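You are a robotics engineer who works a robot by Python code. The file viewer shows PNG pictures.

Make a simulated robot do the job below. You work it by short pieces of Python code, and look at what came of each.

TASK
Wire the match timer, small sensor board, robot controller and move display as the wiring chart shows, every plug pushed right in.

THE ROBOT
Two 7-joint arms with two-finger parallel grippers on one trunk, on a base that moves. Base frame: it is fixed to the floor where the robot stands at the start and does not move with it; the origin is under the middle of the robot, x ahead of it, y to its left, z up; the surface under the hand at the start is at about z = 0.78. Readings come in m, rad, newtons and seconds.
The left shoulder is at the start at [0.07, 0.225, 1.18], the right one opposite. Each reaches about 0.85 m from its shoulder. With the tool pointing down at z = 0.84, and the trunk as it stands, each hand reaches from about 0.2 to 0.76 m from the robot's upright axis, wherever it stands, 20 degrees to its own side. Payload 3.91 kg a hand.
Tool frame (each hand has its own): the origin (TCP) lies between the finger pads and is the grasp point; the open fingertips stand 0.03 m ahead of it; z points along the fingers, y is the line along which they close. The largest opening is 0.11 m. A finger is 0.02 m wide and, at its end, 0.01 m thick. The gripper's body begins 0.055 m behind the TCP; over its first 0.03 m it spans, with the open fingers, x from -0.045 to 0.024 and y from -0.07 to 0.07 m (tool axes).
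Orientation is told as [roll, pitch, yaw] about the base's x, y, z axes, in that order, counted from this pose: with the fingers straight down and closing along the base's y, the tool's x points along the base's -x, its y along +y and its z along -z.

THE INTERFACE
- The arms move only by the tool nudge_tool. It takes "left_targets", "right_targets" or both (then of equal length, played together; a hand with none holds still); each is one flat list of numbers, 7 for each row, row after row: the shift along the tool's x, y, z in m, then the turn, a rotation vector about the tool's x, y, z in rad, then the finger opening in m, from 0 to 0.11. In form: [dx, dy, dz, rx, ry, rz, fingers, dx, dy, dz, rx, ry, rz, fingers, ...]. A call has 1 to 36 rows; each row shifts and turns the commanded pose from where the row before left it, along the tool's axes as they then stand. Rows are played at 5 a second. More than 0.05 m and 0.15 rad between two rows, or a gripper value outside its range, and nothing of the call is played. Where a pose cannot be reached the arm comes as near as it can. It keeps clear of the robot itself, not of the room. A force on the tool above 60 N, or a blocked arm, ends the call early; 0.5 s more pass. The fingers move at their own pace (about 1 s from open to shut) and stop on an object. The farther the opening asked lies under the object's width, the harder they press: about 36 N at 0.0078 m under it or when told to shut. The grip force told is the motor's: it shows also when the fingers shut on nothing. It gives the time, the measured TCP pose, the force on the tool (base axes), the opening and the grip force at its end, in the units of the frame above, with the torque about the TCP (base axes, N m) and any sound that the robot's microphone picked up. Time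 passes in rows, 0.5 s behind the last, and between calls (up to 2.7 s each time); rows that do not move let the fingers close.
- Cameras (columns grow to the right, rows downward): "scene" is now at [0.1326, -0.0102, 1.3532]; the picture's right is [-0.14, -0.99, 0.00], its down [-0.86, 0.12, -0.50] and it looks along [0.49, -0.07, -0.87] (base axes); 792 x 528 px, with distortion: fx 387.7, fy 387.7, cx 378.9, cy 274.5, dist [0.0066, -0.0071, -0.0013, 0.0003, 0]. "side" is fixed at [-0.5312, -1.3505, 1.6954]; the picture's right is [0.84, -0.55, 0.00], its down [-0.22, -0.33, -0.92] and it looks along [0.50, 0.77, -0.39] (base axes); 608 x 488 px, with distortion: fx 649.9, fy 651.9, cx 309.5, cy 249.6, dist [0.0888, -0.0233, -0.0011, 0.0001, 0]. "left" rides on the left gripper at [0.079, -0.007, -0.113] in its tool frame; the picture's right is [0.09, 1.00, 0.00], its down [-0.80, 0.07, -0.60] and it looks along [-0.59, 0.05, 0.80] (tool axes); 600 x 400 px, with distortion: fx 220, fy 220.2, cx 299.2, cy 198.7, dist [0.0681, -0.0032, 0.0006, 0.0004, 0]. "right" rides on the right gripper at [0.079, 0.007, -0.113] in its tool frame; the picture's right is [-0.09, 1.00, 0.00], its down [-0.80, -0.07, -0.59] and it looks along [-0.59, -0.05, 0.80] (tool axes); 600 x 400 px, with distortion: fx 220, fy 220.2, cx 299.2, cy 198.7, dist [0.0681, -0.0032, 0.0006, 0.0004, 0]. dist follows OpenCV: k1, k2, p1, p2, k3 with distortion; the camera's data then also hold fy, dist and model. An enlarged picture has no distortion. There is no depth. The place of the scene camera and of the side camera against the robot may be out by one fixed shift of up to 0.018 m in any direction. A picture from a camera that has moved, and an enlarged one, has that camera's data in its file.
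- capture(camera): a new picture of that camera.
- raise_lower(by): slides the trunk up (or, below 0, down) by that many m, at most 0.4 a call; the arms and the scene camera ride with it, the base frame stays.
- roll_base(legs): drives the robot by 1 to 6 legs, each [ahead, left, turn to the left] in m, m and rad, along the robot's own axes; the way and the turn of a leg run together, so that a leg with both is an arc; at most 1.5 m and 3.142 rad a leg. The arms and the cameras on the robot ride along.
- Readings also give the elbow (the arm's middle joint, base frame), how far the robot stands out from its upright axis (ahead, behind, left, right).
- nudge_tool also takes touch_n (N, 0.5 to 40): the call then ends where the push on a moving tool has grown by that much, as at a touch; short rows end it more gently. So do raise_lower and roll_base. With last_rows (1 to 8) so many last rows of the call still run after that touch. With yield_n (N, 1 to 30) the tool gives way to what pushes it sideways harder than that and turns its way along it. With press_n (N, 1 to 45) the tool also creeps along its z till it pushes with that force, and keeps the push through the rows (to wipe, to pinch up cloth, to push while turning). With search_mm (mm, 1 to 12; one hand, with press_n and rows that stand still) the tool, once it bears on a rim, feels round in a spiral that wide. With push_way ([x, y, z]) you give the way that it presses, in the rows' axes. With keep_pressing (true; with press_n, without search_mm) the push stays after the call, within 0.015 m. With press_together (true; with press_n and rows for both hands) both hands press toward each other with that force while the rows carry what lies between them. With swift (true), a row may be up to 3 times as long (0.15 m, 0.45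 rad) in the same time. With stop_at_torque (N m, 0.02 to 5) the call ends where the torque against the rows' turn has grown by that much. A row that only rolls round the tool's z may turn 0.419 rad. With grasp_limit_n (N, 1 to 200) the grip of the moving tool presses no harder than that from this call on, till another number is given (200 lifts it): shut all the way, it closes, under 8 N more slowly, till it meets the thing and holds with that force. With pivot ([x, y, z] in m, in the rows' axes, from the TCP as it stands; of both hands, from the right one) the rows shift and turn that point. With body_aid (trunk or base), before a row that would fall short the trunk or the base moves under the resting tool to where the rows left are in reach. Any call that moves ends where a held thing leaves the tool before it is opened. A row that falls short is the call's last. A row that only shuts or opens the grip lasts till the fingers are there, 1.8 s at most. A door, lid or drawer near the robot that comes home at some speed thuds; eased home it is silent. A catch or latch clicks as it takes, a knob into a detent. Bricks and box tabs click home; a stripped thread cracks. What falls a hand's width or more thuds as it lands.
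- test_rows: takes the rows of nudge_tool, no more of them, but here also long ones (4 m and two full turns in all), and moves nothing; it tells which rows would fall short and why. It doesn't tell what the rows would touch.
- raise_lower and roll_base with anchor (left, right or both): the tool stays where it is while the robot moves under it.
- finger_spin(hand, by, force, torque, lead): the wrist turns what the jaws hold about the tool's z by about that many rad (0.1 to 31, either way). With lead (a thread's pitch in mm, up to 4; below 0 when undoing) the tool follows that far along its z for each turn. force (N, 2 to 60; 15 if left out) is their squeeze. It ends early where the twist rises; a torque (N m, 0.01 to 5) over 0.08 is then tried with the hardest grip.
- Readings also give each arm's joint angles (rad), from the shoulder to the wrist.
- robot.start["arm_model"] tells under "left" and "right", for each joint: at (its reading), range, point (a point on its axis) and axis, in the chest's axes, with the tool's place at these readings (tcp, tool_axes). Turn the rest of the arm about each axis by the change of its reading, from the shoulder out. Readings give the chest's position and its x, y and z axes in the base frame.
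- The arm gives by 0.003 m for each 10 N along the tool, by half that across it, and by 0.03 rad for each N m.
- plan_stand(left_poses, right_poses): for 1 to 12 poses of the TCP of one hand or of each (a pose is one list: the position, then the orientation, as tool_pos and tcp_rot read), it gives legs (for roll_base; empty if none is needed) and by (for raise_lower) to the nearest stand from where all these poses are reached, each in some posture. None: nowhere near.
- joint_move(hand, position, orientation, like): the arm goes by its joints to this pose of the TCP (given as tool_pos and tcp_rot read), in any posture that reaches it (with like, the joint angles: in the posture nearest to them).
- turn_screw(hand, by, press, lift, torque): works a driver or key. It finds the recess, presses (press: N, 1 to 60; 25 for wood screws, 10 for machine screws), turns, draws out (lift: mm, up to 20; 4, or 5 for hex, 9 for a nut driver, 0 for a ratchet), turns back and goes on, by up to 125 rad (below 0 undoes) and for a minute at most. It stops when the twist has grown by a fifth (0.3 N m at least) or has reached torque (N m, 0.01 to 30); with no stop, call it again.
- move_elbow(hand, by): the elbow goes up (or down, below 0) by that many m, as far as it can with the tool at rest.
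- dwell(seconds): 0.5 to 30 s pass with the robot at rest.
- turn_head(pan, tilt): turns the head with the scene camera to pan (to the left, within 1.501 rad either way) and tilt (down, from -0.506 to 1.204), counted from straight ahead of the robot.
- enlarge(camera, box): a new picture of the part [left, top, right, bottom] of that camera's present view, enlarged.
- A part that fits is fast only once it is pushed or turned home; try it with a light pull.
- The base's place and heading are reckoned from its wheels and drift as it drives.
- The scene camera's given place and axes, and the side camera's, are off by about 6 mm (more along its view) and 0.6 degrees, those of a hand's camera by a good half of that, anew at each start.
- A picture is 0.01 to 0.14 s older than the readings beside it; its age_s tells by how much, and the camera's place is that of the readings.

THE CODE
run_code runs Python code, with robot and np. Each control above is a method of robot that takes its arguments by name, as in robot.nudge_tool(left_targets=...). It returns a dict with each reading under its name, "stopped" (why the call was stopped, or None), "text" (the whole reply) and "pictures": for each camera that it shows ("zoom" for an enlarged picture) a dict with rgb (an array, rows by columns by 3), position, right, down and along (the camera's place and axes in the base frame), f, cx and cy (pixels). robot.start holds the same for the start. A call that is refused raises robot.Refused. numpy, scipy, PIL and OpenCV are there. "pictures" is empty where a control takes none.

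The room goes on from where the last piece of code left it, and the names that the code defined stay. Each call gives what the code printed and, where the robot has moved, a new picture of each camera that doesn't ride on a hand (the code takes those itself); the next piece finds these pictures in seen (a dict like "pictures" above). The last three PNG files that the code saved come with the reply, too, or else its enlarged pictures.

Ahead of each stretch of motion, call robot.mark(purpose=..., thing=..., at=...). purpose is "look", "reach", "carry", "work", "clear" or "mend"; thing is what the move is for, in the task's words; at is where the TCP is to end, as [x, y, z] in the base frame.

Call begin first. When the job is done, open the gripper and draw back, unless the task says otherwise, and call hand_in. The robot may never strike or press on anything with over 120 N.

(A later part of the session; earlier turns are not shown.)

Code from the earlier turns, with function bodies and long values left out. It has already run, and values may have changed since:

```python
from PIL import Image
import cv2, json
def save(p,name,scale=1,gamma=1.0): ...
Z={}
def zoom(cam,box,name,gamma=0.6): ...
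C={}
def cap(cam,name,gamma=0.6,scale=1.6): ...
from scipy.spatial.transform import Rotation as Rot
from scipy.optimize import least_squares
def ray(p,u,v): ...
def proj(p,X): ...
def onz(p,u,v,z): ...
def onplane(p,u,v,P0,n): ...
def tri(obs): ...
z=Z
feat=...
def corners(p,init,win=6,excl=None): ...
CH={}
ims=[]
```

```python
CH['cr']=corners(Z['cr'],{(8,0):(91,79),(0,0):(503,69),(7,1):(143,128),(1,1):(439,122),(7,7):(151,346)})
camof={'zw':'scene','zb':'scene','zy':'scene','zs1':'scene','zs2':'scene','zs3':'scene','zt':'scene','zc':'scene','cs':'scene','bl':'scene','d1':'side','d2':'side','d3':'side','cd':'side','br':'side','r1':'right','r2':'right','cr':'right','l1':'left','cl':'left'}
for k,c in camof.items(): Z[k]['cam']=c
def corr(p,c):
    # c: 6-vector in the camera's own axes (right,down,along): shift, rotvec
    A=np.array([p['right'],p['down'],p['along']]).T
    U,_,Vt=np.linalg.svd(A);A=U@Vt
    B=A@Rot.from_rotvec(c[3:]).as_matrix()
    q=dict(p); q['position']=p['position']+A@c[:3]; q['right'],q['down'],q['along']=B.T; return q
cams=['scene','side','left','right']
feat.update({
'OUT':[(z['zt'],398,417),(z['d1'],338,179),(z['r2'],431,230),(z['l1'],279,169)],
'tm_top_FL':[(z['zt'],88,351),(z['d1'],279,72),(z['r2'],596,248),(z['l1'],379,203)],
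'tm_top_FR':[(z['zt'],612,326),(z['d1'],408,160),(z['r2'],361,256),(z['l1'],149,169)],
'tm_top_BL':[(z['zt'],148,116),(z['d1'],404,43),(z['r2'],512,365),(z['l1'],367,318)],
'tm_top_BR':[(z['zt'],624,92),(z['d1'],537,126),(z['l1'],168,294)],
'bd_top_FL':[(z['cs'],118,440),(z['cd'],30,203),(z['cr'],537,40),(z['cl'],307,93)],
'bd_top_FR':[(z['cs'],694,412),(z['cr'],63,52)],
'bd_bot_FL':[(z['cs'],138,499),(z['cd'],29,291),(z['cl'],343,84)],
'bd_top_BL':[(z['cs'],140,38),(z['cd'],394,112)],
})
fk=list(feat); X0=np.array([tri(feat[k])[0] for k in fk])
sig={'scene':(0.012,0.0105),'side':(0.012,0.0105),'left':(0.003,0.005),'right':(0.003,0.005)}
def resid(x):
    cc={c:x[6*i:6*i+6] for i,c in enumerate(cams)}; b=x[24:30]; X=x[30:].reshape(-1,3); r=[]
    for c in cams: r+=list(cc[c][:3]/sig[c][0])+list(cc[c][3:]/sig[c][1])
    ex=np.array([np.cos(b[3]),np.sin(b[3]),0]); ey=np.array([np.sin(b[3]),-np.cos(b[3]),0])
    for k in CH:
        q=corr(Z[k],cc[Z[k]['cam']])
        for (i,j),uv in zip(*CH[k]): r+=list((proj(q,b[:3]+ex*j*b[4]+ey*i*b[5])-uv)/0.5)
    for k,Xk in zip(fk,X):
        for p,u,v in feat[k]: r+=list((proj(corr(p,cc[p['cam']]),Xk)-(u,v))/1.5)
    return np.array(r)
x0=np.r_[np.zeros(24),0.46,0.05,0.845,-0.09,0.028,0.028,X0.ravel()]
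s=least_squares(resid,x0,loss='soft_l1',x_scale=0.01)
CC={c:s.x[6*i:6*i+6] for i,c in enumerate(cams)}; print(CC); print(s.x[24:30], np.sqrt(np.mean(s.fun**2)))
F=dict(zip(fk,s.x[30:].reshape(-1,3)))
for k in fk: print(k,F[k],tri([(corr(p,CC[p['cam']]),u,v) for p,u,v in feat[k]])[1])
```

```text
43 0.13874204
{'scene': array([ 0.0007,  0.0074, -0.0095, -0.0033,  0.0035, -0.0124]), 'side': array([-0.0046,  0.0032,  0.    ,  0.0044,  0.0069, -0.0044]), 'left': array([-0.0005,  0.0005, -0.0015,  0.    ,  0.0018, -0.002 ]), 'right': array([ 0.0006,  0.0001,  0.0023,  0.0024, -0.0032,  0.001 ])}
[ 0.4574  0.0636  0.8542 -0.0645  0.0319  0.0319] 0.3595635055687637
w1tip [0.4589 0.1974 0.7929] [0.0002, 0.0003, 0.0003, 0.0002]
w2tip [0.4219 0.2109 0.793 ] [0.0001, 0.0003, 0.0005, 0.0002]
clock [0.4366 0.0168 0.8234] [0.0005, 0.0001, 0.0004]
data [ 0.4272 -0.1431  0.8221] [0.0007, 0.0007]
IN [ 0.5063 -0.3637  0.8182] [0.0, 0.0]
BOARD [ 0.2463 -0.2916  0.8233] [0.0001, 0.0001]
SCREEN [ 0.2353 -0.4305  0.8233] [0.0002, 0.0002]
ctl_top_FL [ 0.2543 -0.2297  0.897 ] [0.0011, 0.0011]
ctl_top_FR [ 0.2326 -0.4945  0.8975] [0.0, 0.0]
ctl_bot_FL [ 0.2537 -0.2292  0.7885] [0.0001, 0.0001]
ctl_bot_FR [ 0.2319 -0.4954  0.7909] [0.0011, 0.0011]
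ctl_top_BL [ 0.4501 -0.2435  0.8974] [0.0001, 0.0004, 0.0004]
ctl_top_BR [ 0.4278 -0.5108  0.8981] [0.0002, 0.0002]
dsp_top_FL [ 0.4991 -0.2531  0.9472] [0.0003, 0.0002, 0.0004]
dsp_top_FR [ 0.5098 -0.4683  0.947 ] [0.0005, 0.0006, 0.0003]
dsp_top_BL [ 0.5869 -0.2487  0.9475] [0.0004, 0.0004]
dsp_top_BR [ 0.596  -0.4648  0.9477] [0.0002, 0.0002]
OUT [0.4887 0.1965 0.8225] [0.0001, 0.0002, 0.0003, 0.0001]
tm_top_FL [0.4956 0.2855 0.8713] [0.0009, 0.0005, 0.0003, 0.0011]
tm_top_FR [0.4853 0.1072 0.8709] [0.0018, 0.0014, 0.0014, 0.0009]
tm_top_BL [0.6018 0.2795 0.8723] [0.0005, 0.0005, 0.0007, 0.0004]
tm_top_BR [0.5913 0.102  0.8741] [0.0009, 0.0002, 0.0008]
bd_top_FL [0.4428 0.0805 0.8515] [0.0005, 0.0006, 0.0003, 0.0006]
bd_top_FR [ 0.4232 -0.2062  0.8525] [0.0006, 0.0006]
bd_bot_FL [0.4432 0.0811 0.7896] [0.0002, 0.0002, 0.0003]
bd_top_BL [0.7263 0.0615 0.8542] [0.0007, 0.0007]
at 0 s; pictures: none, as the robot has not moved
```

```python
def Q(k): return corr(Z[k],CC[Z[k]['cam']])
ZT=0.7885
def pz(k,u,v,h): return onz(Q(k),u,v,ZT+h)
print('white1 tip, body front, body rear, relief end',[pz('zw',*uv,0.006) for uv in [(232,134),(279,143),(382,164),(416,172)]])
print('white2',[pz('zw',*uv,0.006) for uv in [(166,271),(214,281),(320,303),(356,311)]])
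print('white dia',np.linalg.norm(pz('zw',335,131,0.006)-pz('zw',325,177,0.006)))
for n,pts in {'b1':[(206,182),(265,148),(378,136),(379,185),(264,197),(218,163),(264,159),(218,196),(432,166)],'b2':[(192,364),(255,329),(373,315),(374,365),(253,378),(203,344),(254,339),(202,381),(428,345)]}.items():
    print(n,[pz('zb',*uv,0.014) for uv in pts])
for n,pts in {'y1':[(364,201),(441,169),(457,194),(379,224),(448,173),(478,161),(492,175),(458,190)],'y2':[(419,284),(498,252),(514,276),(436,307),(503,255),(534,242),(548,259),(515,273)]}.items():
    print(n,[pz('zy',*uv,0.016) for uv in pts])
S0c=corr(C['S0'],CC['scene'])
print('table edge',[onz(S0c,u,v,ZT) for u,v in [(25,427),(400,405),(790,377),(133,124),(661,103)]])
print('left bracket',[pz('bl',u,v,0) for u,v in [(140,342),(325,330)]], [pz('bl',u,v,0.05) for u,v in [(96,281),(290,272)]])
print('right bracket',[pz('br',u,v,0) for u,v in [(230,268),(381,365)]],[pz('zs2',u,v,0) for u,v in [(608,266),(705,263)]])
print('mid bracket',[pz('cs',u,v,0) for u,v in [(616,72),(720,70)]])
Z['c0']=robot.enlarge(camera='scene',box=[110,130,470,410])['pictures']['zoom'];Z['c0']['cam']='scene'
def plen(k,pts): P=np.array([pz(k,u,v,0.002) for u,v in pts]); return np.linalg.norm(np.diff(P,axis=0),axis=1).sum(),P
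print('white',plen('c0',[(327,291),(350,309),(390,321),(440,327),(500,332),(545,343),(570,362),(573,383),(555,400),(520,404),(470,398),(420,385),(370,369),(335,353),(308,333)]))
print('blue',plen('c0',[(330,422),(370,432),(420,431),(470,421),(520,408),(570,397),(610,396),(635,410),(641,435),(625,460),(580,475),(520,484),(440,488),(370,484),(330,472)]))
```

```text
white1 tip, body front, body rear, relief end [array([0.458 , 0.1969, 0.7945]), array([0.4539, 0.185 , 0.7945]), array([0.4446, 0.1591, 0.7945]), array([0.4413, 0.1507, 0.7945])]
white2 [array([0.4211, 0.2104, 0.7945]), array([0.4169, 0.1986, 0.7945]), array([0.4077, 0.1727, 0.7945]), array([0.4045, 0.164 , 0.7945])]
white dia 0.013118904892375232
b1 [array([0.323 , 0.1915, 0.8025]), array([0.3293, 0.1789, 0.8025]), array([0.3289, 0.1538, 0.8025]), array([0.3174, 0.1532, 0.8025]), array([0.3179, 0.1784, 0.8025]), array([0.3271, 0.1891, 0.8025]), array([0.3267, 0.179 , 0.8025]), array([0.3194, 0.1886, 0.8025]), array([0.3203, 0.1416, 0.8025])]
b2 [array([0.2824, 0.1917, 0.8025]), array([0.2883, 0.1787, 0.8025]), array([0.2882, 0.1534, 0.8025]), array([0.2772, 0.1528, 0.8025]), array([0.2777, 0.1785, 0.8025]), array([0.2865, 0.1896, 0.8025]), array([0.2862, 0.1788, 0.8025]), array([0.2785, 0.1893, 0.8025]), array([0.2801, 0.1414, 0.8025])]
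y1 [array([0.7169, 0.1613, 0.8045]), array([0.7276, 0.1388, 0.8045]), array([0.7165, 0.1339, 0.8045]), array([0.7068, 0.1566, 0.8045]), array([0.7257, 0.1367, 0.8045]), array([0.7297, 0.1278, 0.8045]), array([0.7232, 0.1236, 0.8045]), array([0.7182, 0.1336, 0.8045])]
y2 [array([0.6811, 0.1444, 0.8045]), array([0.6912, 0.1216, 0.8045]), array([0.681 , 0.1169, 0.8045]), array([0.6714, 0.1393, 0.8045]), array([0.6898, 0.1201, 0.8045]), array([0.694 , 0.1111, 0.8045]), array([0.6867, 0.107 , 0.8045]), array([0.6822, 0.1166, 0.8045])]
table edge [array([0.2623, 0.4554, 0.7885]), array([ 0.2264, -0.0591,  0.7885]), array([ 0.1909, -0.6402,  0.7885]), array([0.8727, 0.4172, 0.7885]), array([ 0.8052, -0.7505,  0.7885])]
left bracket [array([0.685 , 0.3708, 0.7885]), array([0.6817, 0.2703, 0.7885])] [array([0.6813, 0.3671, 0.8385]), array([0.6758, 0.268 , 0.8385])]
right bracket [array([ 0.6032, -0.5452,  0.7885]), array([ 0.6003, -0.6435,  0.7885])] [array([ 0.6013, -0.582 ,  0.7885]), array([ 0.5968, -0.6384,  0.7885])]
mid bracket [array([ 0.7349, -0.2482,  0.7885]), array([ 0.7284, -0.3191,  0.7885])]
white (np.float64(0.49329787398305736), array([[ 0.4442,  0.1518,  0.7905],
       [ 0.4238,  0.1315,  0.7905],
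       [ 0.4079,  0.0972,  0.7905],
       [ 0.3968,  0.0548,  0.7905],
       [ 0.3857,  0.0041,  0.7905],
       [ 0.3707, -0.0329,  0.7905],
       [ 0.3509, -0.0517,  0.7905],
       [ 0.3321, -0.0516,  0.7905],
       [ 0.3194, -0.035 ,  0.7905],
       [ 0.3197, -0.0064,  0.7905],
       [ 0.3299,  0.0336,  0.7905],
       [ 0.3462,  0.0736,  0.7905],
       [ 0.3655,  0.1143,  0.7905],
       [ 0.3837,  0.1434,  0.7905],
       [ 0.4052,  0.1667,  0.7905]]))
blue (np.float64(0.5305764172147907), array([[ 0.3239,  0.146 ,  0.7905],
       [ 0.3116,  0.1143,  0.7905],
       [ 0.3074,  0.0749,  0.7905],
       [ 0.3106,  0.0349,  0.7905],
       [ 0.3163, -0.006 ,  0.7905],
       [ 0.3204, -0.0475,  0.7905],
       [ 0.3172, -0.0801,  0.7905],
       [ 0.3029, -0.0984,  0.7905],
       [ 0.2819, -0.0994,  0.7905],
       [ 0.2639, -0.0833,  0.7905],
       [ 0.2568, -0.0467,  0.7905],
       [ 0.2559,  0.0001,  0.7905],
       [ 0.2607,  0.0612,  0.7905],
       [ 0.2705,  0.1143,  0.7905],
       [ 0.2837,  0.1449,  0.7905]]))
at 0 s; pictures: 028_zoom.png
```

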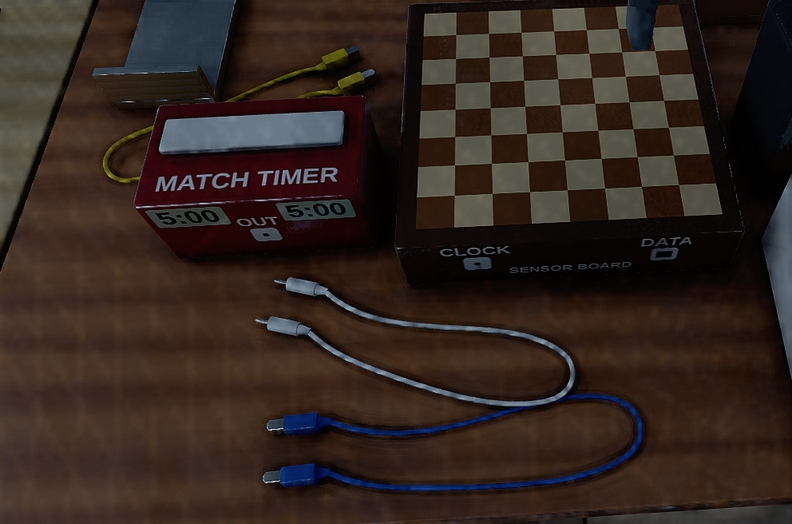

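```python
def zz(cam,u,v,w,name,gamma=0.6):
    W,Hh={'scene':(792,528),'side':(608,488)}.get(cam,(600,400)); h=w*Hh/W
    p=robot.enlarge(camera=cam,box=[int(round(u-w/2)),int(round(v-h/2)),int(round(u+w/2)),int(round(v+h/2))])['pictures']['zoom']; p['cam']=cam; Z[name]=p
    return (255*(np.asarray(p['rgb'])/255.)**gamma).astype(np.uint8)
a=[zz('scene',238,371,70,'q1'),zz('scene',262,168,60,'q2'),zz('scene',433,265,40,'q3',0.5),zz('scene',565,362,40,'q4')]
Image.fromarray(np.vstack([np.hstack(a[:2]),np.hstack(a[2:])])).save('a.png')
a=[zz('side',262,302,36,'q5'),zz('side',334,373,30,'q6'),zz('side',368,403,30,'q7'),zz('side',295,293,36,'q8')]
Image.fromarray(np.vstack([np.hstack(a[:2]),np.hstack(a[2:])])).save('b.png')
```

```text
at 0 s; pictures: a.png, b.png
```

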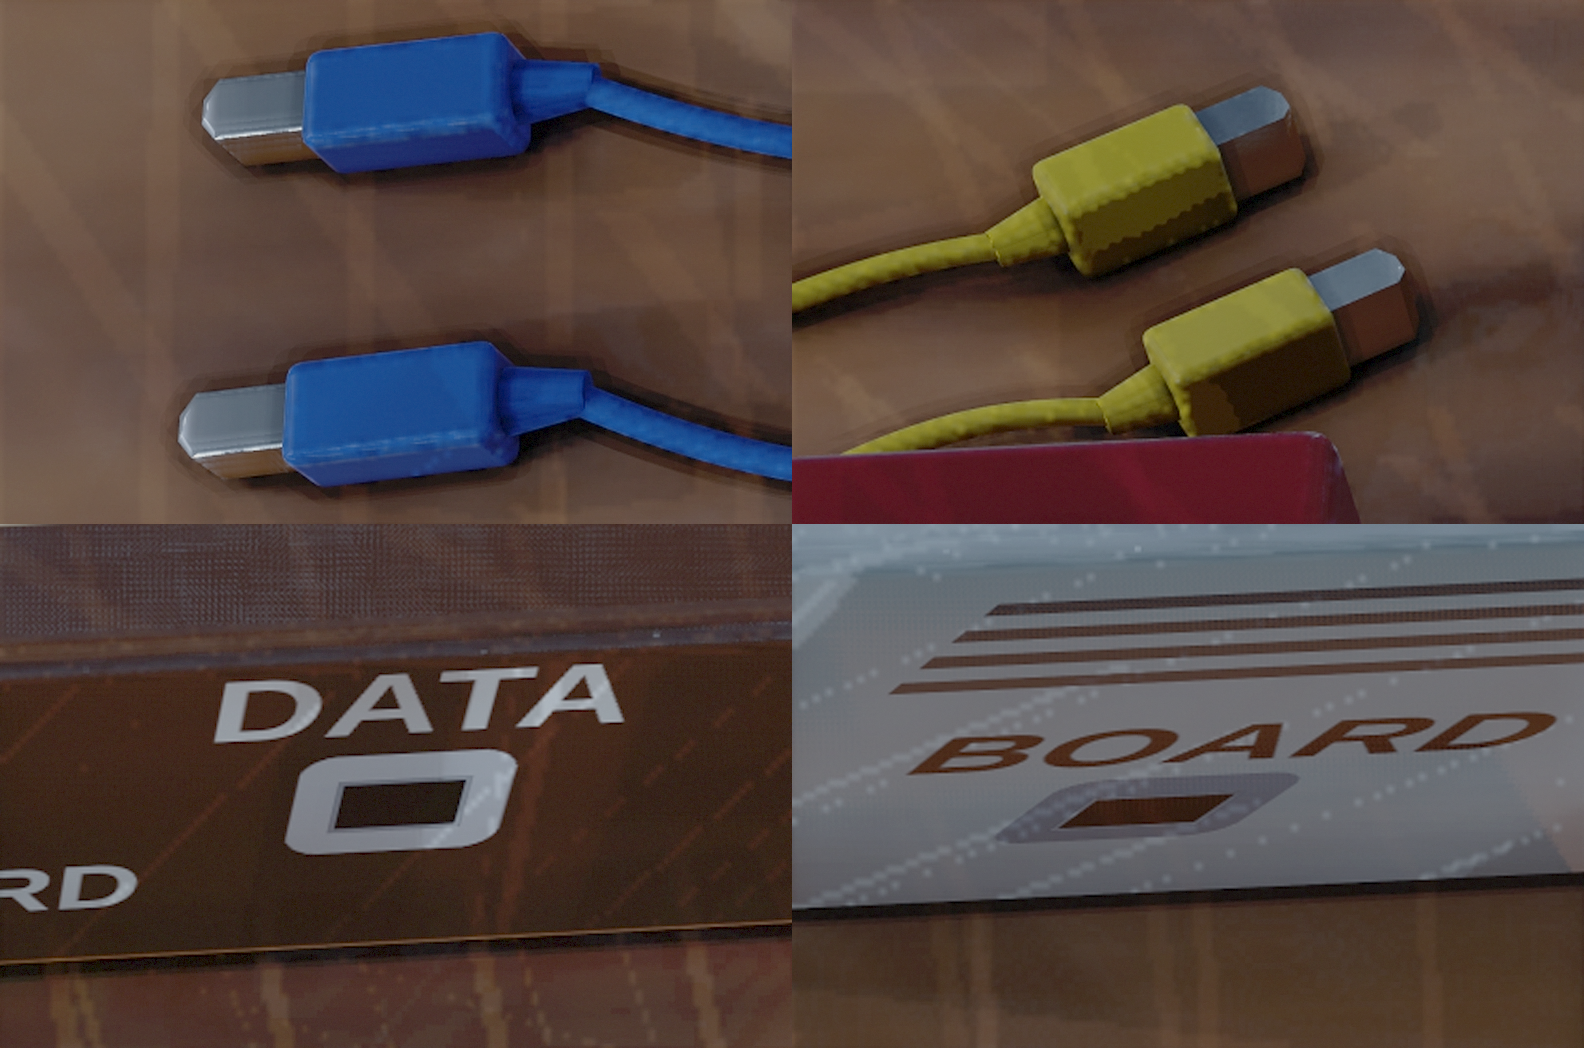

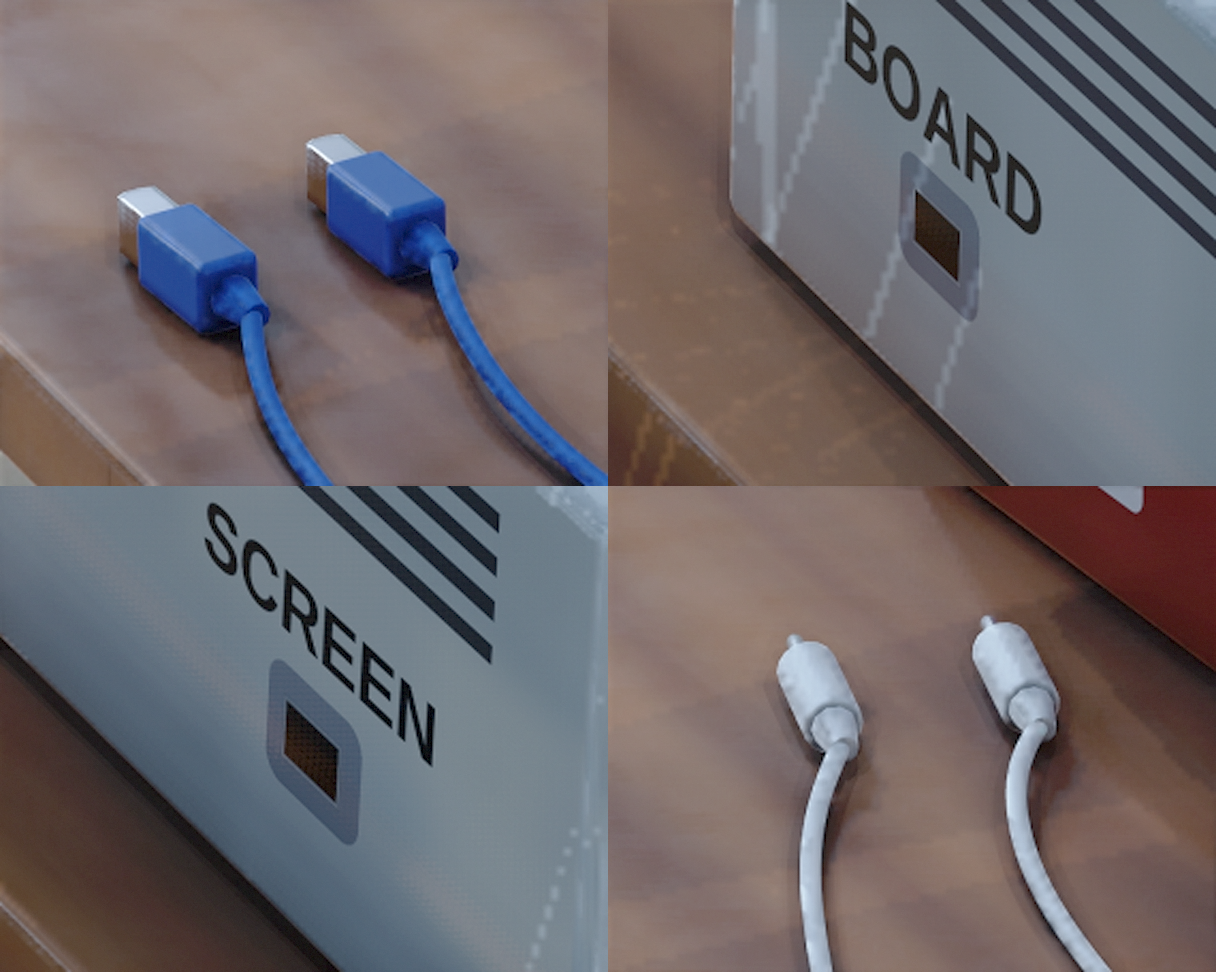

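```python
def facept(k,u,v,P0,yaw):
    n=np.array([np.cos(yaw),np.sin(yaw),0]); X=onplane(Q(k),u,v,P0,n); t=np.array([-np.sin(yaw),np.cos(yaw),0]); return np.round(1000*np.array([(X-P0)@t,X[2]-P0[2]]),2)
yb=-0.0655; yc=np.arctan2(-(F['ctl_top_FL'][0]-F['ctl_top_FR'][0]),F['ctl_top_FL'][1]-F['ctl_top_FR'][1]); print(yc)
print('DATA',[facept('q3',u,v,F['data'],yb) for u,v in [(343,263),(466,256),(457,298),(334,305)]])
print('DATA plate',[facept('q3',u,v,F['data'],yb) for u,v in [(293,283),(511,268),(410,230),(394,326)]])
print('BOARD',[facept('q4',u-792,v-524,F['BOARD'],yc) for u,v in [(1103,799),(1228,794),(1184,822),(1059,827)]])
print('BOARD side',[facept('q6',u-608,v,F['BOARD'],yc) for u,v in [(917,190),(960,230),(958,281),(915,241)]])
print('SCREEN side',[facept('q7',u,v-486,F['SCREEN'],yc) for u,v in [(287,701),(338,748),(336,800),(285,753)]])
# blue plug, far one (b1): body top corners & bottom
for nm,a,b in [('top front near',(305,125),(329,167)),('top rear near',(505,115),(386,213)),('top rear far',(503,33),(442,198)),('top front far',(309,52),(381,151)),('bottom front near',(338,173),(327,227)),('bottom rear near',(528,155),(388,278)),('metal top near',(216,136),(307,148)),('metal top far',(221,80),(341,133))]:
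    print(nm,*tri([(Q('q1'),*a),(Q('q5'),*b)]))
```

```text
-0.08167640373758149
DATA [array([6.49, 3.41]), array([-6.7 ,  3.58]), array([-6.99, -5.23]), array([ 6.37, -5.4 ])]
DATA plate [array([11.42, -0.27]), array([-11.99,   0.58]), array([0.12, 9.56]), array([ -0.84, -10.6 ])]
BOARD [array([6.35, 4.9 ]), array([-5.55,  4.69]), array([-5.24, -4.18]), array([ 6.83, -3.95])]
BOARD side [array([5.74, 4.45]), array([-6.81,  4.65]), array([-6.64, -4.48]), array([ 5.94, -4.74])]
SCREEN side [array([5.86, 3.84]), array([-6.93,  4.14]), array([-7.09, -4.49]), array([ 5.73, -4.85])]
top front near [0.3197 0.1793 0.8005] [0.0008, 0.0008]
top rear near [0.317  0.153  0.8028] [0.0007, 0.0007]
top rear far [0.3289 0.1537 0.8022] [0.0001, 0.0001]
top front far [0.33   0.1789 0.801 ] [0.0, 0.0]
bottom front near [0.3176 0.1784 0.7884] [0.0, 0.0]
bottom rear near [0.3168 0.1538 0.7885] [0.0001, 0.0001]
metal top near [0.3207 0.1908 0.7991] [0.0001, 0.0001]
metal top far [0.3277 0.1901 0.8007] [0.0001, 0.0001]
at 0 s; pictures: none, as the robot has not moved
```

```python
a=zz('side',355,180,190,'g1',0.45); Image.fromarray(a).resize((1216,972),Image.LANCZOS).save('a.png')
a=zz('scene',510,80,240,'g2',0.5); Image.fromarray(a).resize((1188,786),Image.LANCZOS).save('b.png')
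a=zz('side',270,125,160,'g3',0.45); Image.fromarray(a).resize((1216,972),Image.LANCZOS).save('c.png')
```

```text
at 0 s; pictures: a.png, b.png, c.png
```

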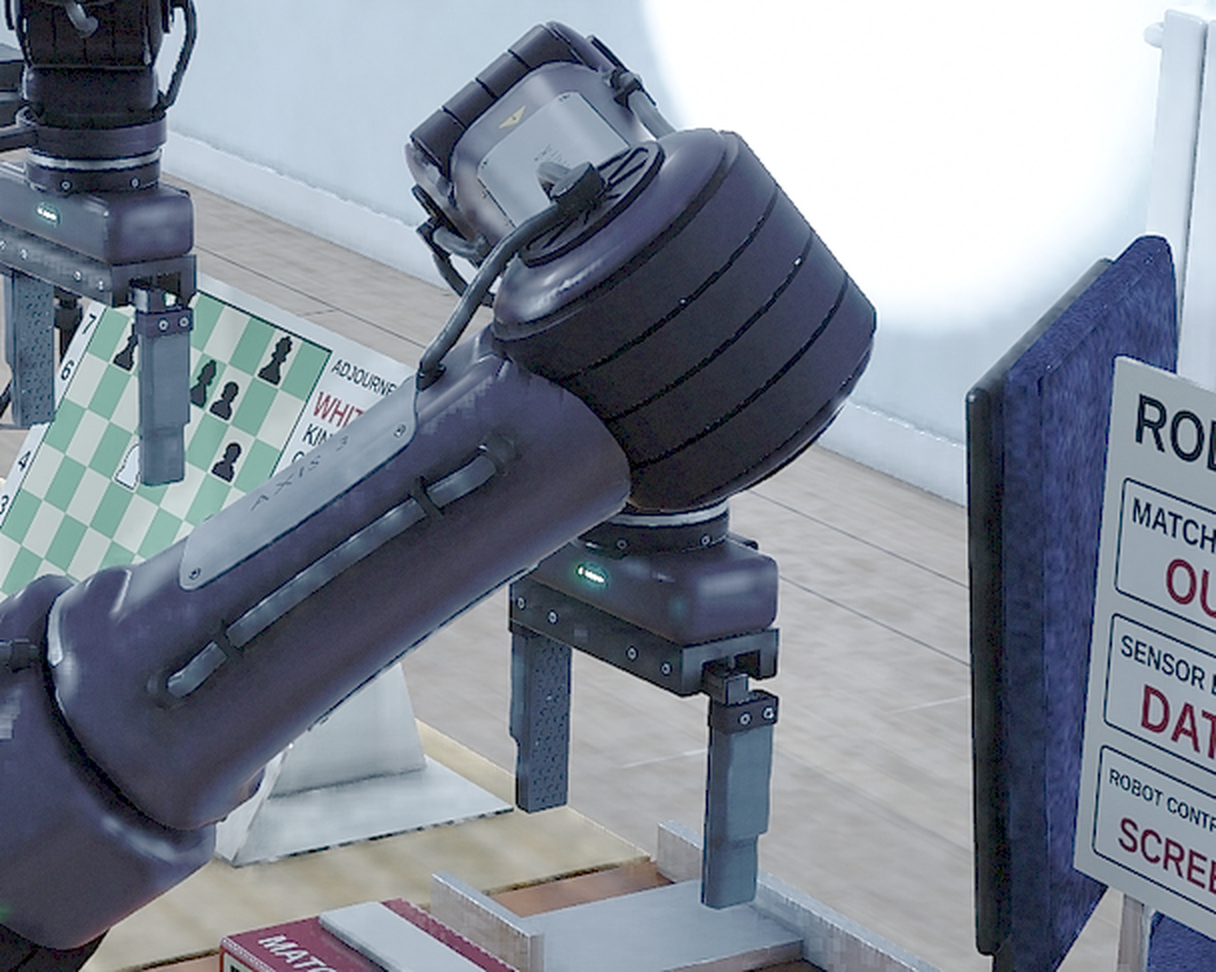

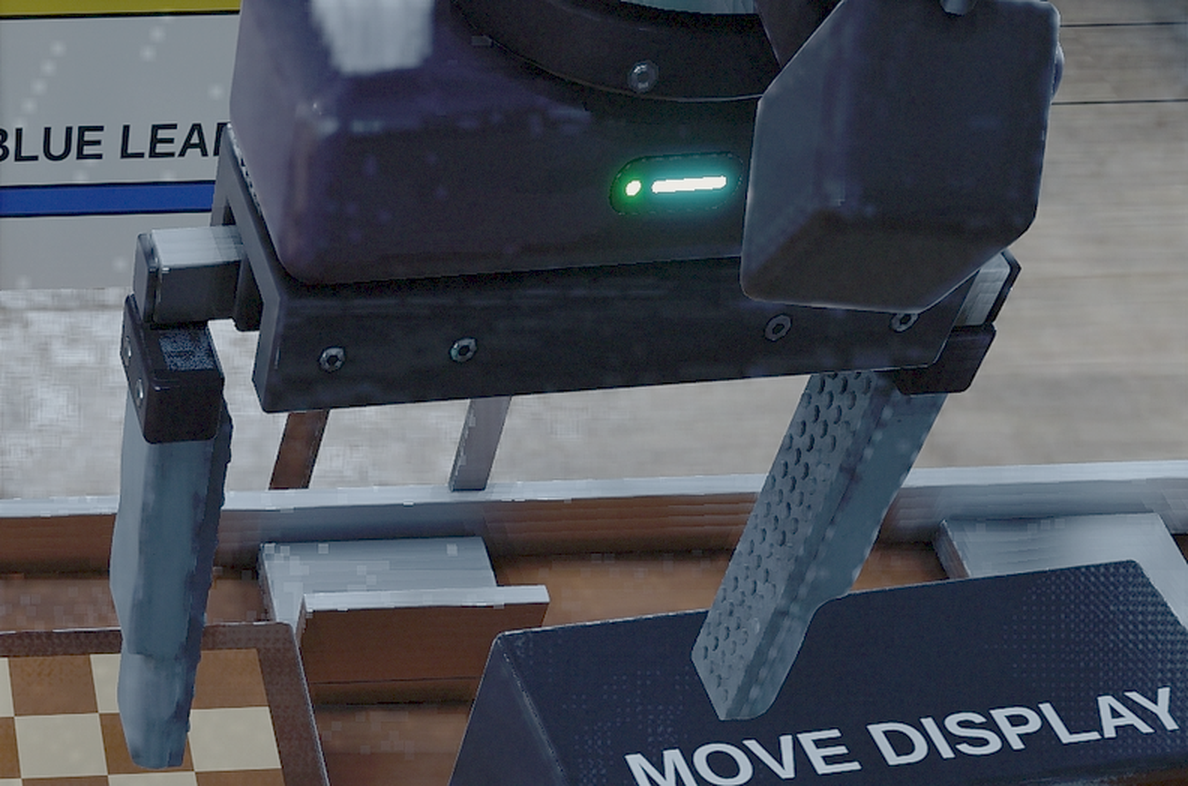

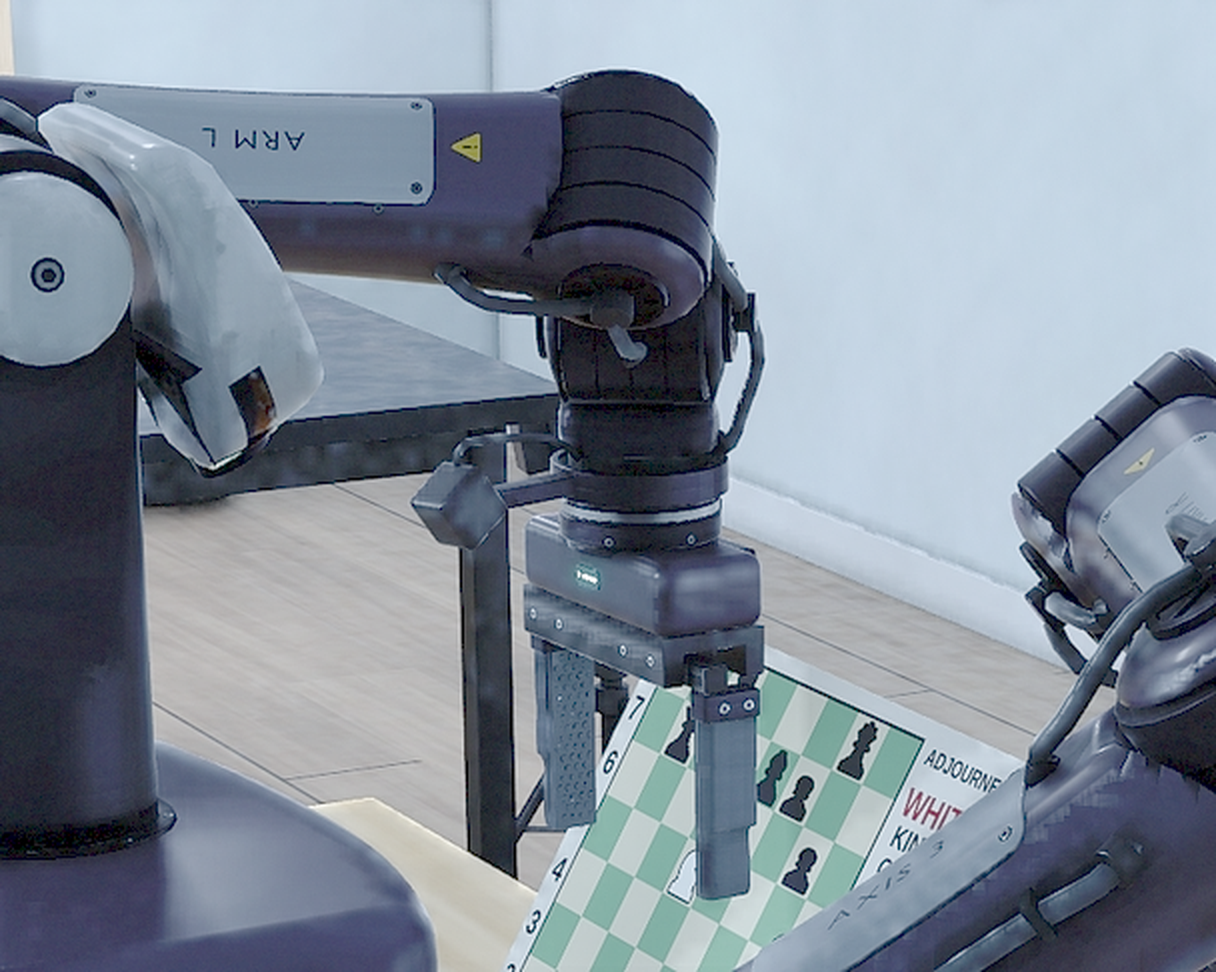

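```python
from scipy.spatial.transform import Slerp
R0=np.diag([-1.,1,-1])
def Rrpy(rpy): return Rot.from_euler('xyz',rpy).as_matrix()@R0
def rpy(R): return Rot.from_matrix(R@R0.T).as_euler('xyz')
def Rx(a): return Rot.from_rotvec([a,0,0]).as_matrix()
def Ry(a): return Rot.from_rotvec([0,a,0]).as_matrix()
def Rz(a): return Rot.from_rotvec([0,0,a]).as_matrix()
D=np.pi/180
def Rh(yaw,back=0,roll=0):
    # plug axis heading yaw; hand leans back (away from tip) by back; rolled about the plug axis (+ = top leans right)
    return Rz(yaw)@Rx(roll)@Ry(-back)@R0
ST=dict(robot.start)
def pose(h,s=None):
    s=s or ST; return np.array(s[h+'_tool_pos'],float),Rrpy(s[h+'_tcp_rot'])
AM=robot.start['arm_model']
def fk(h,q,chest=None):
    m=AM[h]; R=np.eye(3); t=np.zeros(3); pts=[]
    for i in range(7):
        p=np.array(m['point'][i]); a=np.array(m['axis'][i]); a=a/np.linalg.norm(a)
        pts.append(R@p+t)
        Ri=Rot.from_rotvec(a*(q[i]-m['at'][i])).as_matrix()
        t=R@(p-Ri@p)+t; R=R@Ri
    P=R@np.array(m['tcp'])+t; T=R@np.array(m['tool_axes']).T
    return P,T,np.array(pts)
def ik(h,p,R,q0,chest,w=0.02):
    lo,hi=np.array(AM[h]['range']).T; mid=(lo+hi)/2
    def f(q):
        P,T,_=fk(h,q); return np.r_[(P+chest-p)*10,Rot.from_matrix(T@R.T).as_rotvec()*3,w*(q-q0)]
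    s=least_squares(f,np.clip(q0,lo+.021,hi-.021),bounds=(lo+.02,hi-.02)); return s.x,np.linalg.norm(s.fun[:3])/10,np.linalg.norm(s.fun[3:6])/3
def rows_from(p,R,seq):
    out=[]
    for p2,R2,g in seq:
        out+=list(R.T@(p2-p))+list(Rot.from_matrix(R.T@R2).as_rotvec())+[float(g)]; p,R=p2,R2
    return [float(x) for x in out]
def lin(p,R,p2,R2,g,n):
    sl=Slerp([0,1],Rot.from_matrix([R,R2])); return [(p+(p2-p)*t,sl(t).as_matrix(),g) for t in np.linspace(0,1,n+1)[1:]]
print(fk('left',ST['left_joint angles'])[0]+ST['chest position'],pose('left')[0])
H=np.array([0.45,0.05,0.95])
RA=Rh(0,0,-45*D); RB=Rh(0,20*D,45*D)
pA=H+[0.012,0,0]-RA[:,2]*0.024; pB=H+[-0.012,0,0]-RB[:,2]*0.024
pl,Rl=pose('left'); pr,Rr=pose('right')
sa=lin(pl,Rl,pA,RA,0.012,12)+[(pA,RA,0.012)]*6
sb=lin(pr,Rr,pB-RB[:,2]*0.06,RB,0.03,12)+lin(pB-RB[:,2]*0.06,RB,pB,RB,0.03,6)
r=robot.test_rows(left_targets=rows_from(pl,Rl,sa),right_targets=rows_from(pr,Rr,sb)); print(r)
```

```text
[0.4482 0.3185 1.152 ] [0.4531 0.3193 1.1471]
{'stopped': None, 'text': 'right hand would fall short: row 6 (row 6: joint 5, 7 at its end (1 is at the shoulder); short by 0.009 m and 0.035 rad; another posture of the arm reaches the last pose; with body_aid the robot looks for a place from which the rows are in reach)', 'right hand would fall short': 'row 6 (row 6: joint 5, 7 at its end (1 is at the shoulder); short by 0.009 m and 0.035 rad; another posture of the arm reaches the last pose; with body_aid the robot looks for a place from which the rows are in reach)', 'pictures': {}}
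at 0 s; pictures: scene, side
```

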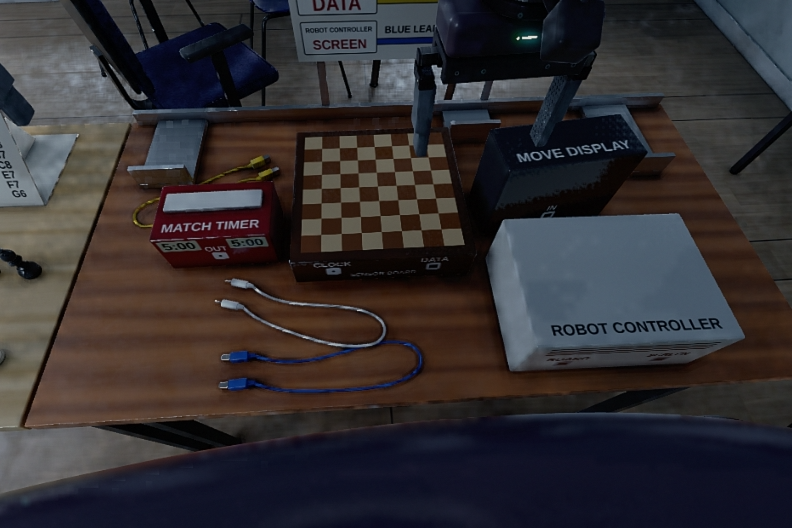

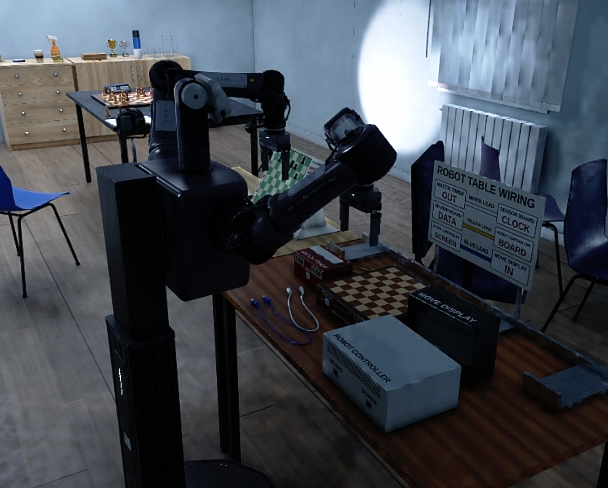

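```python
import time
CHEST=np.array(ST['chest position'])+[0.005,0.0005,-0.005]
def ikfree(h,p,R,q0,chest,elev=None):
    # joint 7 unbounded; pull toward mid-range
    lo,hi=np.array(AM[h]['range']).T; lo=lo.copy();hi=hi.copy(); mid=(lo+hi)/2; rng=(hi-lo)/2; lo[6]=-9;hi[6]=9
    def f(q):
        P,T,pts=fk(h,q); u=(q-mid)/rng
        return np.r_[(P+chest-p)*30,Rot.from_matrix(T@R.T).as_rotvec()*10,0.1*u[:6]**3,0.005*(q-q0)]
    s=least_squares(f,np.clip(q0,lo+.021,hi-.021),bounds=(lo+.02,hi-.02)); return s.x,np.linalg.norm(s.fun[:3])/30,fk(h,s.x)[2][3]+chest
def show(h,name,g,R,base=(0,0,0),q0=None):
    q0=np.array(ST[h+'_joint angles']) if q0 is None else q0
    q,e,el=ikfree(h,np.array(g)-R[:,2]*0.024,R,q0,CHEST+base); print(h,name,np.round(q,2),round(e,4),np.round(el,2)); return q
for h in ['left','right']:
    s=1 if h=='left' else -1
    show(h,'start',pose(h)[0],pose(h)[1])
    show(h,'blue +88',[0.323,0.165,0.796],Rh(88*D))
    show(h,'blue -92',[0.323,0.165,0.796],Rh(-92*D))
    show(h,'white',[0.449,0.172,0.796],Rh(70*D))
    show(h,'yellow',[0.717,0.147,0.796],Rh(-65*D),base=(0.05,0,0))
    show(h,'OUT',[0.47,0.197,0.8225],Rh(-3.5*D))
    show(h,'CLOCK',[0.42,0.017,0.8225],Rh(-3.5*D))
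    show(h,'DATA',[0.41,-0.143,0.8225],Rh(-3.5*D,15*D))
    show(h,'BOARD',[0.228,-0.29,0.8225],Rh(-4.5*D,15*D),base=(-0.15,-0.2,0))
    show(h,'SCREEN',[0.217,-0.43,0.8225],Rh(-4.5*D,15*D),base=(-0.15,-0.2,0))
    show(h,'IN',[0.52,-0.364,0.8225],Rh(3*D,20*D),base=(0,-0.2,0))
    for yaw in [-45,0,45]:
        show(h,f'hand A yaw{yaw}',[0.45,0,0.95],Rh(yaw*D,0,-s*45*D))
        show(h,f'hand B yaw{yaw}',[0.45,0,0.95],Rh(yaw*D,20*D,-s*45*D))
```

```text
left start [-0.27  2.55  0.48  1.69 -1.43  0.92  2.15] 0.0001 [0.16 0.39 1.42]
left blue +88 [-1.13  2.55  0.68  2.3  -0.86 -0.1   4.6 ] 0.0018 [0.31 0.38 1.27]
left blue -92 [-1.13  2.55  0.68  2.3  -0.86 -0.1   1.46] 0.0017 [0.31 0.38 1.27]
left white [-1.13  2.55  0.7   1.94 -0.85  0.13  4.03] 0.0195 [0.31 0.38 1.27]
left yellow [-1.13  2.55  0.73  1.58 -0.77  0.3   1.44] 0.1259 [0.36 0.38 1.27]
left OUT [-1.13  2.55  0.74  1.85 -0.93  0.21  2.67] 0.0028 [0.31 0.38 1.27]
left CLOCK [-1.13  2.55  0.96  2.13 -0.92  0.11  2.98] 0.0885 [0.31 0.38 1.28]
left DATA [-1.13  2.55  1.06  2.26 -0.81 -0.13  3.06] 0.1887 [0.31 0.38 1.28]
left BOARD [-1.13  2.55  1.03  2.32 -0.85 -0.17  3.09] 0.1493 [0.16 0.18 1.28]
left SCREEN [-1.13  2.55  1.11  2.33 -0.77 -0.12  3.11] 0.25 [0.16 0.18 1.28]
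left IN [-1.13  2.55  1.03  2.11 -0.75 -0.16  3.02] 0.2223 [0.31 0.18 1.28]
left hand A yaw-45 [-1.13  2.55  0.96  1.73 -0.62  0.97  2.26] 0.0427 [0.31 0.38 1.28]
left hand B yaw-45 [-1.09  2.52  0.8   1.82 -0.21  0.73  2.47] 0.0001 [0.31 0.39 1.28]
left hand A yaw0 [-1.01  2.45  0.77  2.01 -0.22  0.41  3.04] 0.0001 [0.29 0.41 1.29]
left hand B yaw0 [-0.97  2.39  0.73  2.25 -0.18 -0.12  3.06] 0.0001 [0.27 0.42 1.29]
left hand A yaw45 [-1.01  2.49  0.9   2.32 -0.47 -0.4   3.82] 0.0001 [0.29 0.4  1.3 ]
left hand B yaw45 [-1.13  2.55  1.12  2.38 -0.93 -0.7   4.11] 0.0336 [0.31 0.38 1.28]
right start [ 2.69  0.54 -2.22  1.96 -1.28  0.86  2.8 ] 0.0 [ 0.2  -0.36  1.41]
right blue +88 [ 1.64 -0.36 -1.94  1.45 -1.19  0.11  1.85] 0.0001 [ 0.35 -0.1   1.19]
right blue -92 [ 1.63 -0.36 -1.94  1.45 -1.19  0.11  4.99] 0.0001 [ 0.35 -0.1   1.19]
right white [ 1.37 -0.38 -1.63  0.82 -1.45 -0.15  1.55] 0.0025 [ 0.34 -0.09  1.12]
right yellow [ 1.64 -0.38 -2.51  0.62 -0.71  0.73  4.1 ] 0.0706 [ 0.4  -0.1   1.18]
right OUT [ 1.42 -0.38 -1.6   0.81 -1.45 -0.12  2.82] 0.0202 [ 0.34 -0.09  1.14]
right CLOCK [ 1.8   0.1  -2.05  1.71 -1.09  0.17  3.22] 0.0 [ 0.37 -0.24  1.24]
right DATA [ 1.77  0.69 -2.07  2.18 -1.16 -0.34  3.07] 0.0 [ 0.32 -0.4   1.21]
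right BOARD [ 1.84  0.42 -2.13  2.21 -1.13 -0.31  3.37] 0.0 [ 0.2  -0.53  1.24]
right SCREEN [ 1.59  1.16 -1.92  2.36 -1.24 -0.47  2.79] 0.0001 [ 0.06 -0.69  1.17]
right IN [ 1.6   0.77 -1.88  1.87 -1.1  -0.36  2.57] 0.0 [ 0.3  -0.62  1.18]
right hand A yaw-45 [ 1.41  0.85 -1.48  2.3  -0.93 -0.52  3.58] 0.0 [ 0.29 -0.44  1.15]
right hand B yaw-45 [ 2.04  0.3  -2.01  2.31 -1.13 -0.69  4.47] 0.0001 [ 0.34 -0.29  1.3 ]
right hand A yaw0 [ 1.47  0.87 -1.51  1.97 -0.87  0.28  2.75] 0.0 [ 0.28 -0.44  1.16]
right hand B yaw0 [ 1.19  0.96 -1.28  2.23 -0.82 -0.23  2.77] 0.0 [ 0.25 -0.46  1.11]
right hand A yaw45 [ 1.83  0.41 -2.    1.45 -0.97  1.03  2.01] 0.0 [ 0.35 -0.33  1.24]
right hand B yaw45 [ 1.57  0.76 -1.64  1.76 -0.88  0.6   2.12] 0.0 [ 0.31 -0.42  1.17]
at 0 s; pictures: none, as the robot has not moved
```

```python
FL=Rz(np.pi)  # flip about tool z
def hand_over(Hc,yaw,gap=0.0235,beta=15*D):
    a=Rz(yaw)@[1,0,0]
    RA=Rh(yaw,0,-45*D)@FL; RB=Rh(yaw,beta,45*D)
    pA=Hc+a*0.001-RA[:,2]*0.0245; pB=Hc+a*(0.001-gap)-RB[:,2]*0.022
    return pA,RA,pB,RB
for gap in [0.06,0.0235,0.0]:
    pA,RA,pB,RB=hand_over(np.array([0.45,0.06,1.05]),20*D,gap)
    mid=Rh(-80*D,0,0)
    sa=lin(pl,Rl,(pl+pA)/2,mid,0.012,6)+lin((pl+pA)/2,mid,pA,RA,0.012,6)+[(pA,RA,0.012)]*6
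    sb=lin(pr,Rr,pB-RB[:,2]*0.06,RB,0.03,12)+lin(pB-RB[:,2]*0.06,RB,pB,RB,0.03,6)
    r=robot.test_rows(left_targets=rows_from(pl,Rl,sa),right_targets=rows_from(pr,Rr,sb)); print(gap,r['text'])
```

```text
0.06 every row is in reach
0.0235 every row is in reach
0.0 every row is in reach
at 0 s; pictures: scene, side
```

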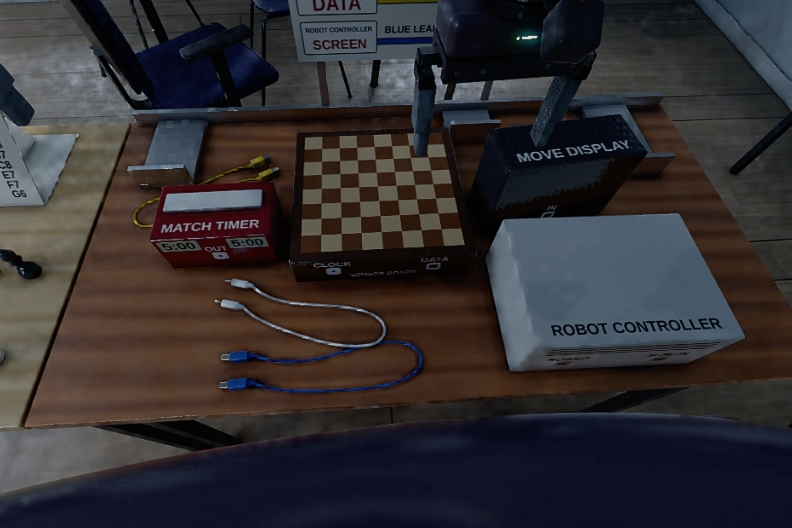

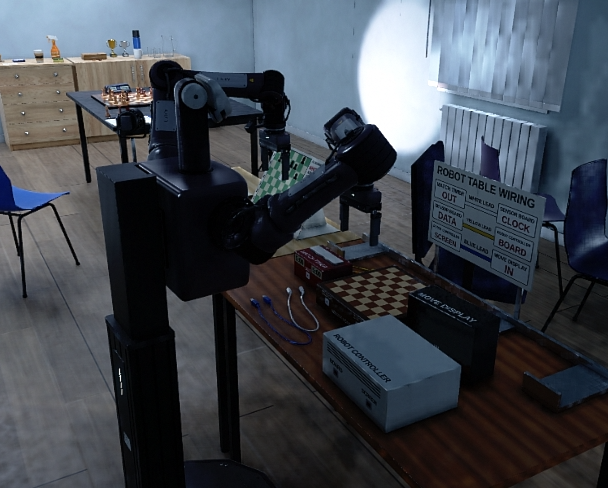

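```python
def best(h,g,R,base,q7=None,off=0.024,qi=None):
    lo,hi=np.array(AM[h]['range']).T; mid=(lo+hi)/2; rng=(hi-lo)/2
    p=np.array(g)-R[:,2]*off; chest=CHEST+base
    q0=np.array([1.7,0.6,-1.9,1.8,-1.1,0,2.5 if q7 is None else q7]) if qi is None else qi
    def f(q):
        P,T,pts=fk(h,q); m=np.minimum(q-lo,hi-q)
        return np.r_[(P+chest-p)*100,Rot.from_matrix(T@R.T).as_rotvec()*30,0.5*np.exp(-m/0.15),0.02*(q-q0)]
    s=least_squares(f,q0,bounds=(lo+.005,hi-.005)); q=s.x
    return q,np.linalg.norm(s.fun[:3])/100,np.minimum(q-lo,hi-q).min(),fk(h,q)[2][3]+chest
def sh(name,*a,**k):
    q,e,m,el=best(*a,**k); print(f'{name:22s}',np.round(q,2),'err %.4f margin %.2f'%(e,m),np.round(el,2)); return q
for base in [(0,0,0),(0.04,0.05,0),(0.06,0.08,0),(0.06,0.08,0.05),(0.04,0.05,-0.05)]:
    print(base)
    sh('L Y1','left',[0.722,0.139,0.796],Rh(-65*D)@FL,base,q7=-1.7)
    sh('L hand','left',[0.5,0.0,0.96],Rh(10*D,0,-45*D)@FL,base,q7=-0.5)
    sh('R hand','right',[0.48,0.0,0.96],Rh(10*D,15*D,45*D),base)
    sh('R DATA','right',[0.405,-0.143,0.8225],Rh(-3.75*D,15*D),base)
    sh('R DATA pre','right',[0.37,-0.143,0.85],Rh(-3.75*D,15*D),base)
    sh('L press board','left',[0.6,-0.1,0.853],Rh(-90*D),base,q7=1.5)
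```

```text
(0, 0, 0)
L Y1                   [ 1.49 -0.12 -2.56  0.3  -0.94  0.84 -1.91] err 0.0280 margin 0.01 [0.37 0.18 1.14]
L hand                 [ 1.62  0.83 -1.67  1.89 -0.74  0.24 -0.23] err 0.0000 margin 0.62 [0.29 0.43 1.19]
R hand                 [ 1.25  0.86 -1.24  1.96 -0.95  0.11  2.57] err 0.0000 margin 0.43 [ 0.28 -0.44  1.12]
R DATA                 [ 1.43  0.78 -1.7   2.17 -1.39 -0.46  3.  ] err 0.0013 margin 0.01 [ 0.3  -0.42  1.14]
R DATA pre             [ 1.38  0.89 -1.58  2.31 -1.46 -0.44  3.  ] err 0.0140 margin 0.01 [ 0.28 -0.44  1.14]
L press board          [ 1.77 -0.4  -2.43  0.72 -0.93  0.79  1.32] err 0.0139 margin 0.01 [0.34 0.1  1.22]
(0.04, 0.05, 0)
L Y1                   [ 1.5  -0.2  -2.56  0.34 -0.99  0.85 -1.84] err 0.0109 margin 0.01 [0.41 0.2  1.14]
L hand                 [ 1.56  0.74 -1.6   1.99 -0.76  0.09 -0.12] err 0.0000 margin 0.52 [0.35 0.46 1.17]
R hand                 [ 1.17  1.08 -1.16  2.14 -0.95  0.17  2.55] err 0.0000 margin 0.37 [ 0.26 -0.43  1.12]
R DATA                 [ 1.53  1.01 -1.85  2.35 -1.31 -0.49  2.94] err 0.0005 margin 0.06 [ 0.29 -0.42  1.16]
R DATA pre             [ 1.41  1.1  -1.64  2.5  -1.45 -0.46  3.  ] err 0.0065 margin 0.01 [ 0.27 -0.43  1.15]
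L press board          [ 1.66 -0.4  -2.03  0.68 -1.25  0.42  1.14] err 0.0212 margin 0.01 [0.38 0.14 1.19]
(0.06, 0.08, 0)
L Y1                   [ 1.51 -0.26 -2.56  0.36 -1.    0.85 -1.79] err 0.0043 margin 0.01 [0.42 0.22 1.14]
L hand                 [ 1.53  0.66 -1.57  2.02 -0.78  0.   -0.05] err 0.0000 margin 0.49 [0.38 0.48 1.17]
R hand                 [ 1.02  1.2  -1.01  2.21 -0.97  0.21  2.51] err 0.0000 margin 0.30 [ 0.25 -0.42  1.12]
R DATA                 [ 1.61  1.16 -1.96  2.43 -1.24 -0.5   2.84] err 0.0003 margin 0.09 [ 0.27 -0.41  1.17]
R DATA pre             [ 1.28  1.21 -1.53  2.51 -1.46 -0.48  2.91] err 0.0164 margin 0.01 [ 0.26 -0.42  1.14]
L press board          [ 1.58 -0.4  -1.8   0.68 -1.35  0.19  1.1 ] err 0.0280 margin 0.01 [0.4  0.17 1.18]
(0.06, 0.08, 0.05)
L Y1                   [ 1.4  -0.25 -2.56  0.31 -0.93  0.79 -1.77] err 0.0107 margin 0.01 [0.42 0.22 1.16]
L hand                 [ 1.43  0.66 -1.62  1.98 -0.7  -0.06 -0.16] err 0.0000 margin 0.53 [0.38 0.47 1.19]
R hand                 [ 1.01  1.2  -1.18  2.17 -0.84  0.15  2.4 ] err 0.0000 margin 0.34 [ 0.24 -0.42  1.17]
R DATA                 [ 1.3   1.16 -1.83  2.32 -1.13 -0.65  2.68] err 0.0001 margin 0.19 [ 0.27 -0.41  1.18]
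R DATA pre             [ 1.3   1.22 -1.78  2.48 -1.25 -0.66  2.8 ] err 0.0004 margin 0.04 [ 0.25 -0.42  1.19]
L press board          [ 1.4  -0.4  -1.62  0.57 -1.36 -0.1   0.96] err 0.0306 margin 0.01 [0.4  0.17 1.18]
(0.04, 0.05, -0.05)
L Y1                   [ 1.6  -0.2  -2.56  0.38 -1.06  0.91 -1.88] err 0.0073 margin 0.01 [0.41 0.2  1.12]
L hand                 [ 1.69  0.74 -1.58  2.01 -0.81  0.17 -0.01] err 0.0000 margin 0.50 [0.35 0.46 1.15]
R hand                 [ 1.26  1.07 -1.09  2.16 -1.04  0.24  2.65] err 0.0000 margin 0.35 [ 0.27 -0.43  1.09]
R DATA                 [ 1.64  1.04 -1.76  2.42 -1.42 -0.32  3.  ] err 0.0033 margin 0.01 [ 0.28 -0.42  1.14]
R DATA pre             [ 1.68  1.11 -1.69  2.51 -1.46 -0.21  3.  ] err 0.0202 margin 0.01 [ 0.27 -0.43  1.14]
L press board          [ 1.81 -0.4  -2.1   0.76 -1.22  0.59  1.22] err 0.0198 margin 0.01 [0.38 0.14 1.18]
at 0 s; pictures: none, as the robot has not moved
```

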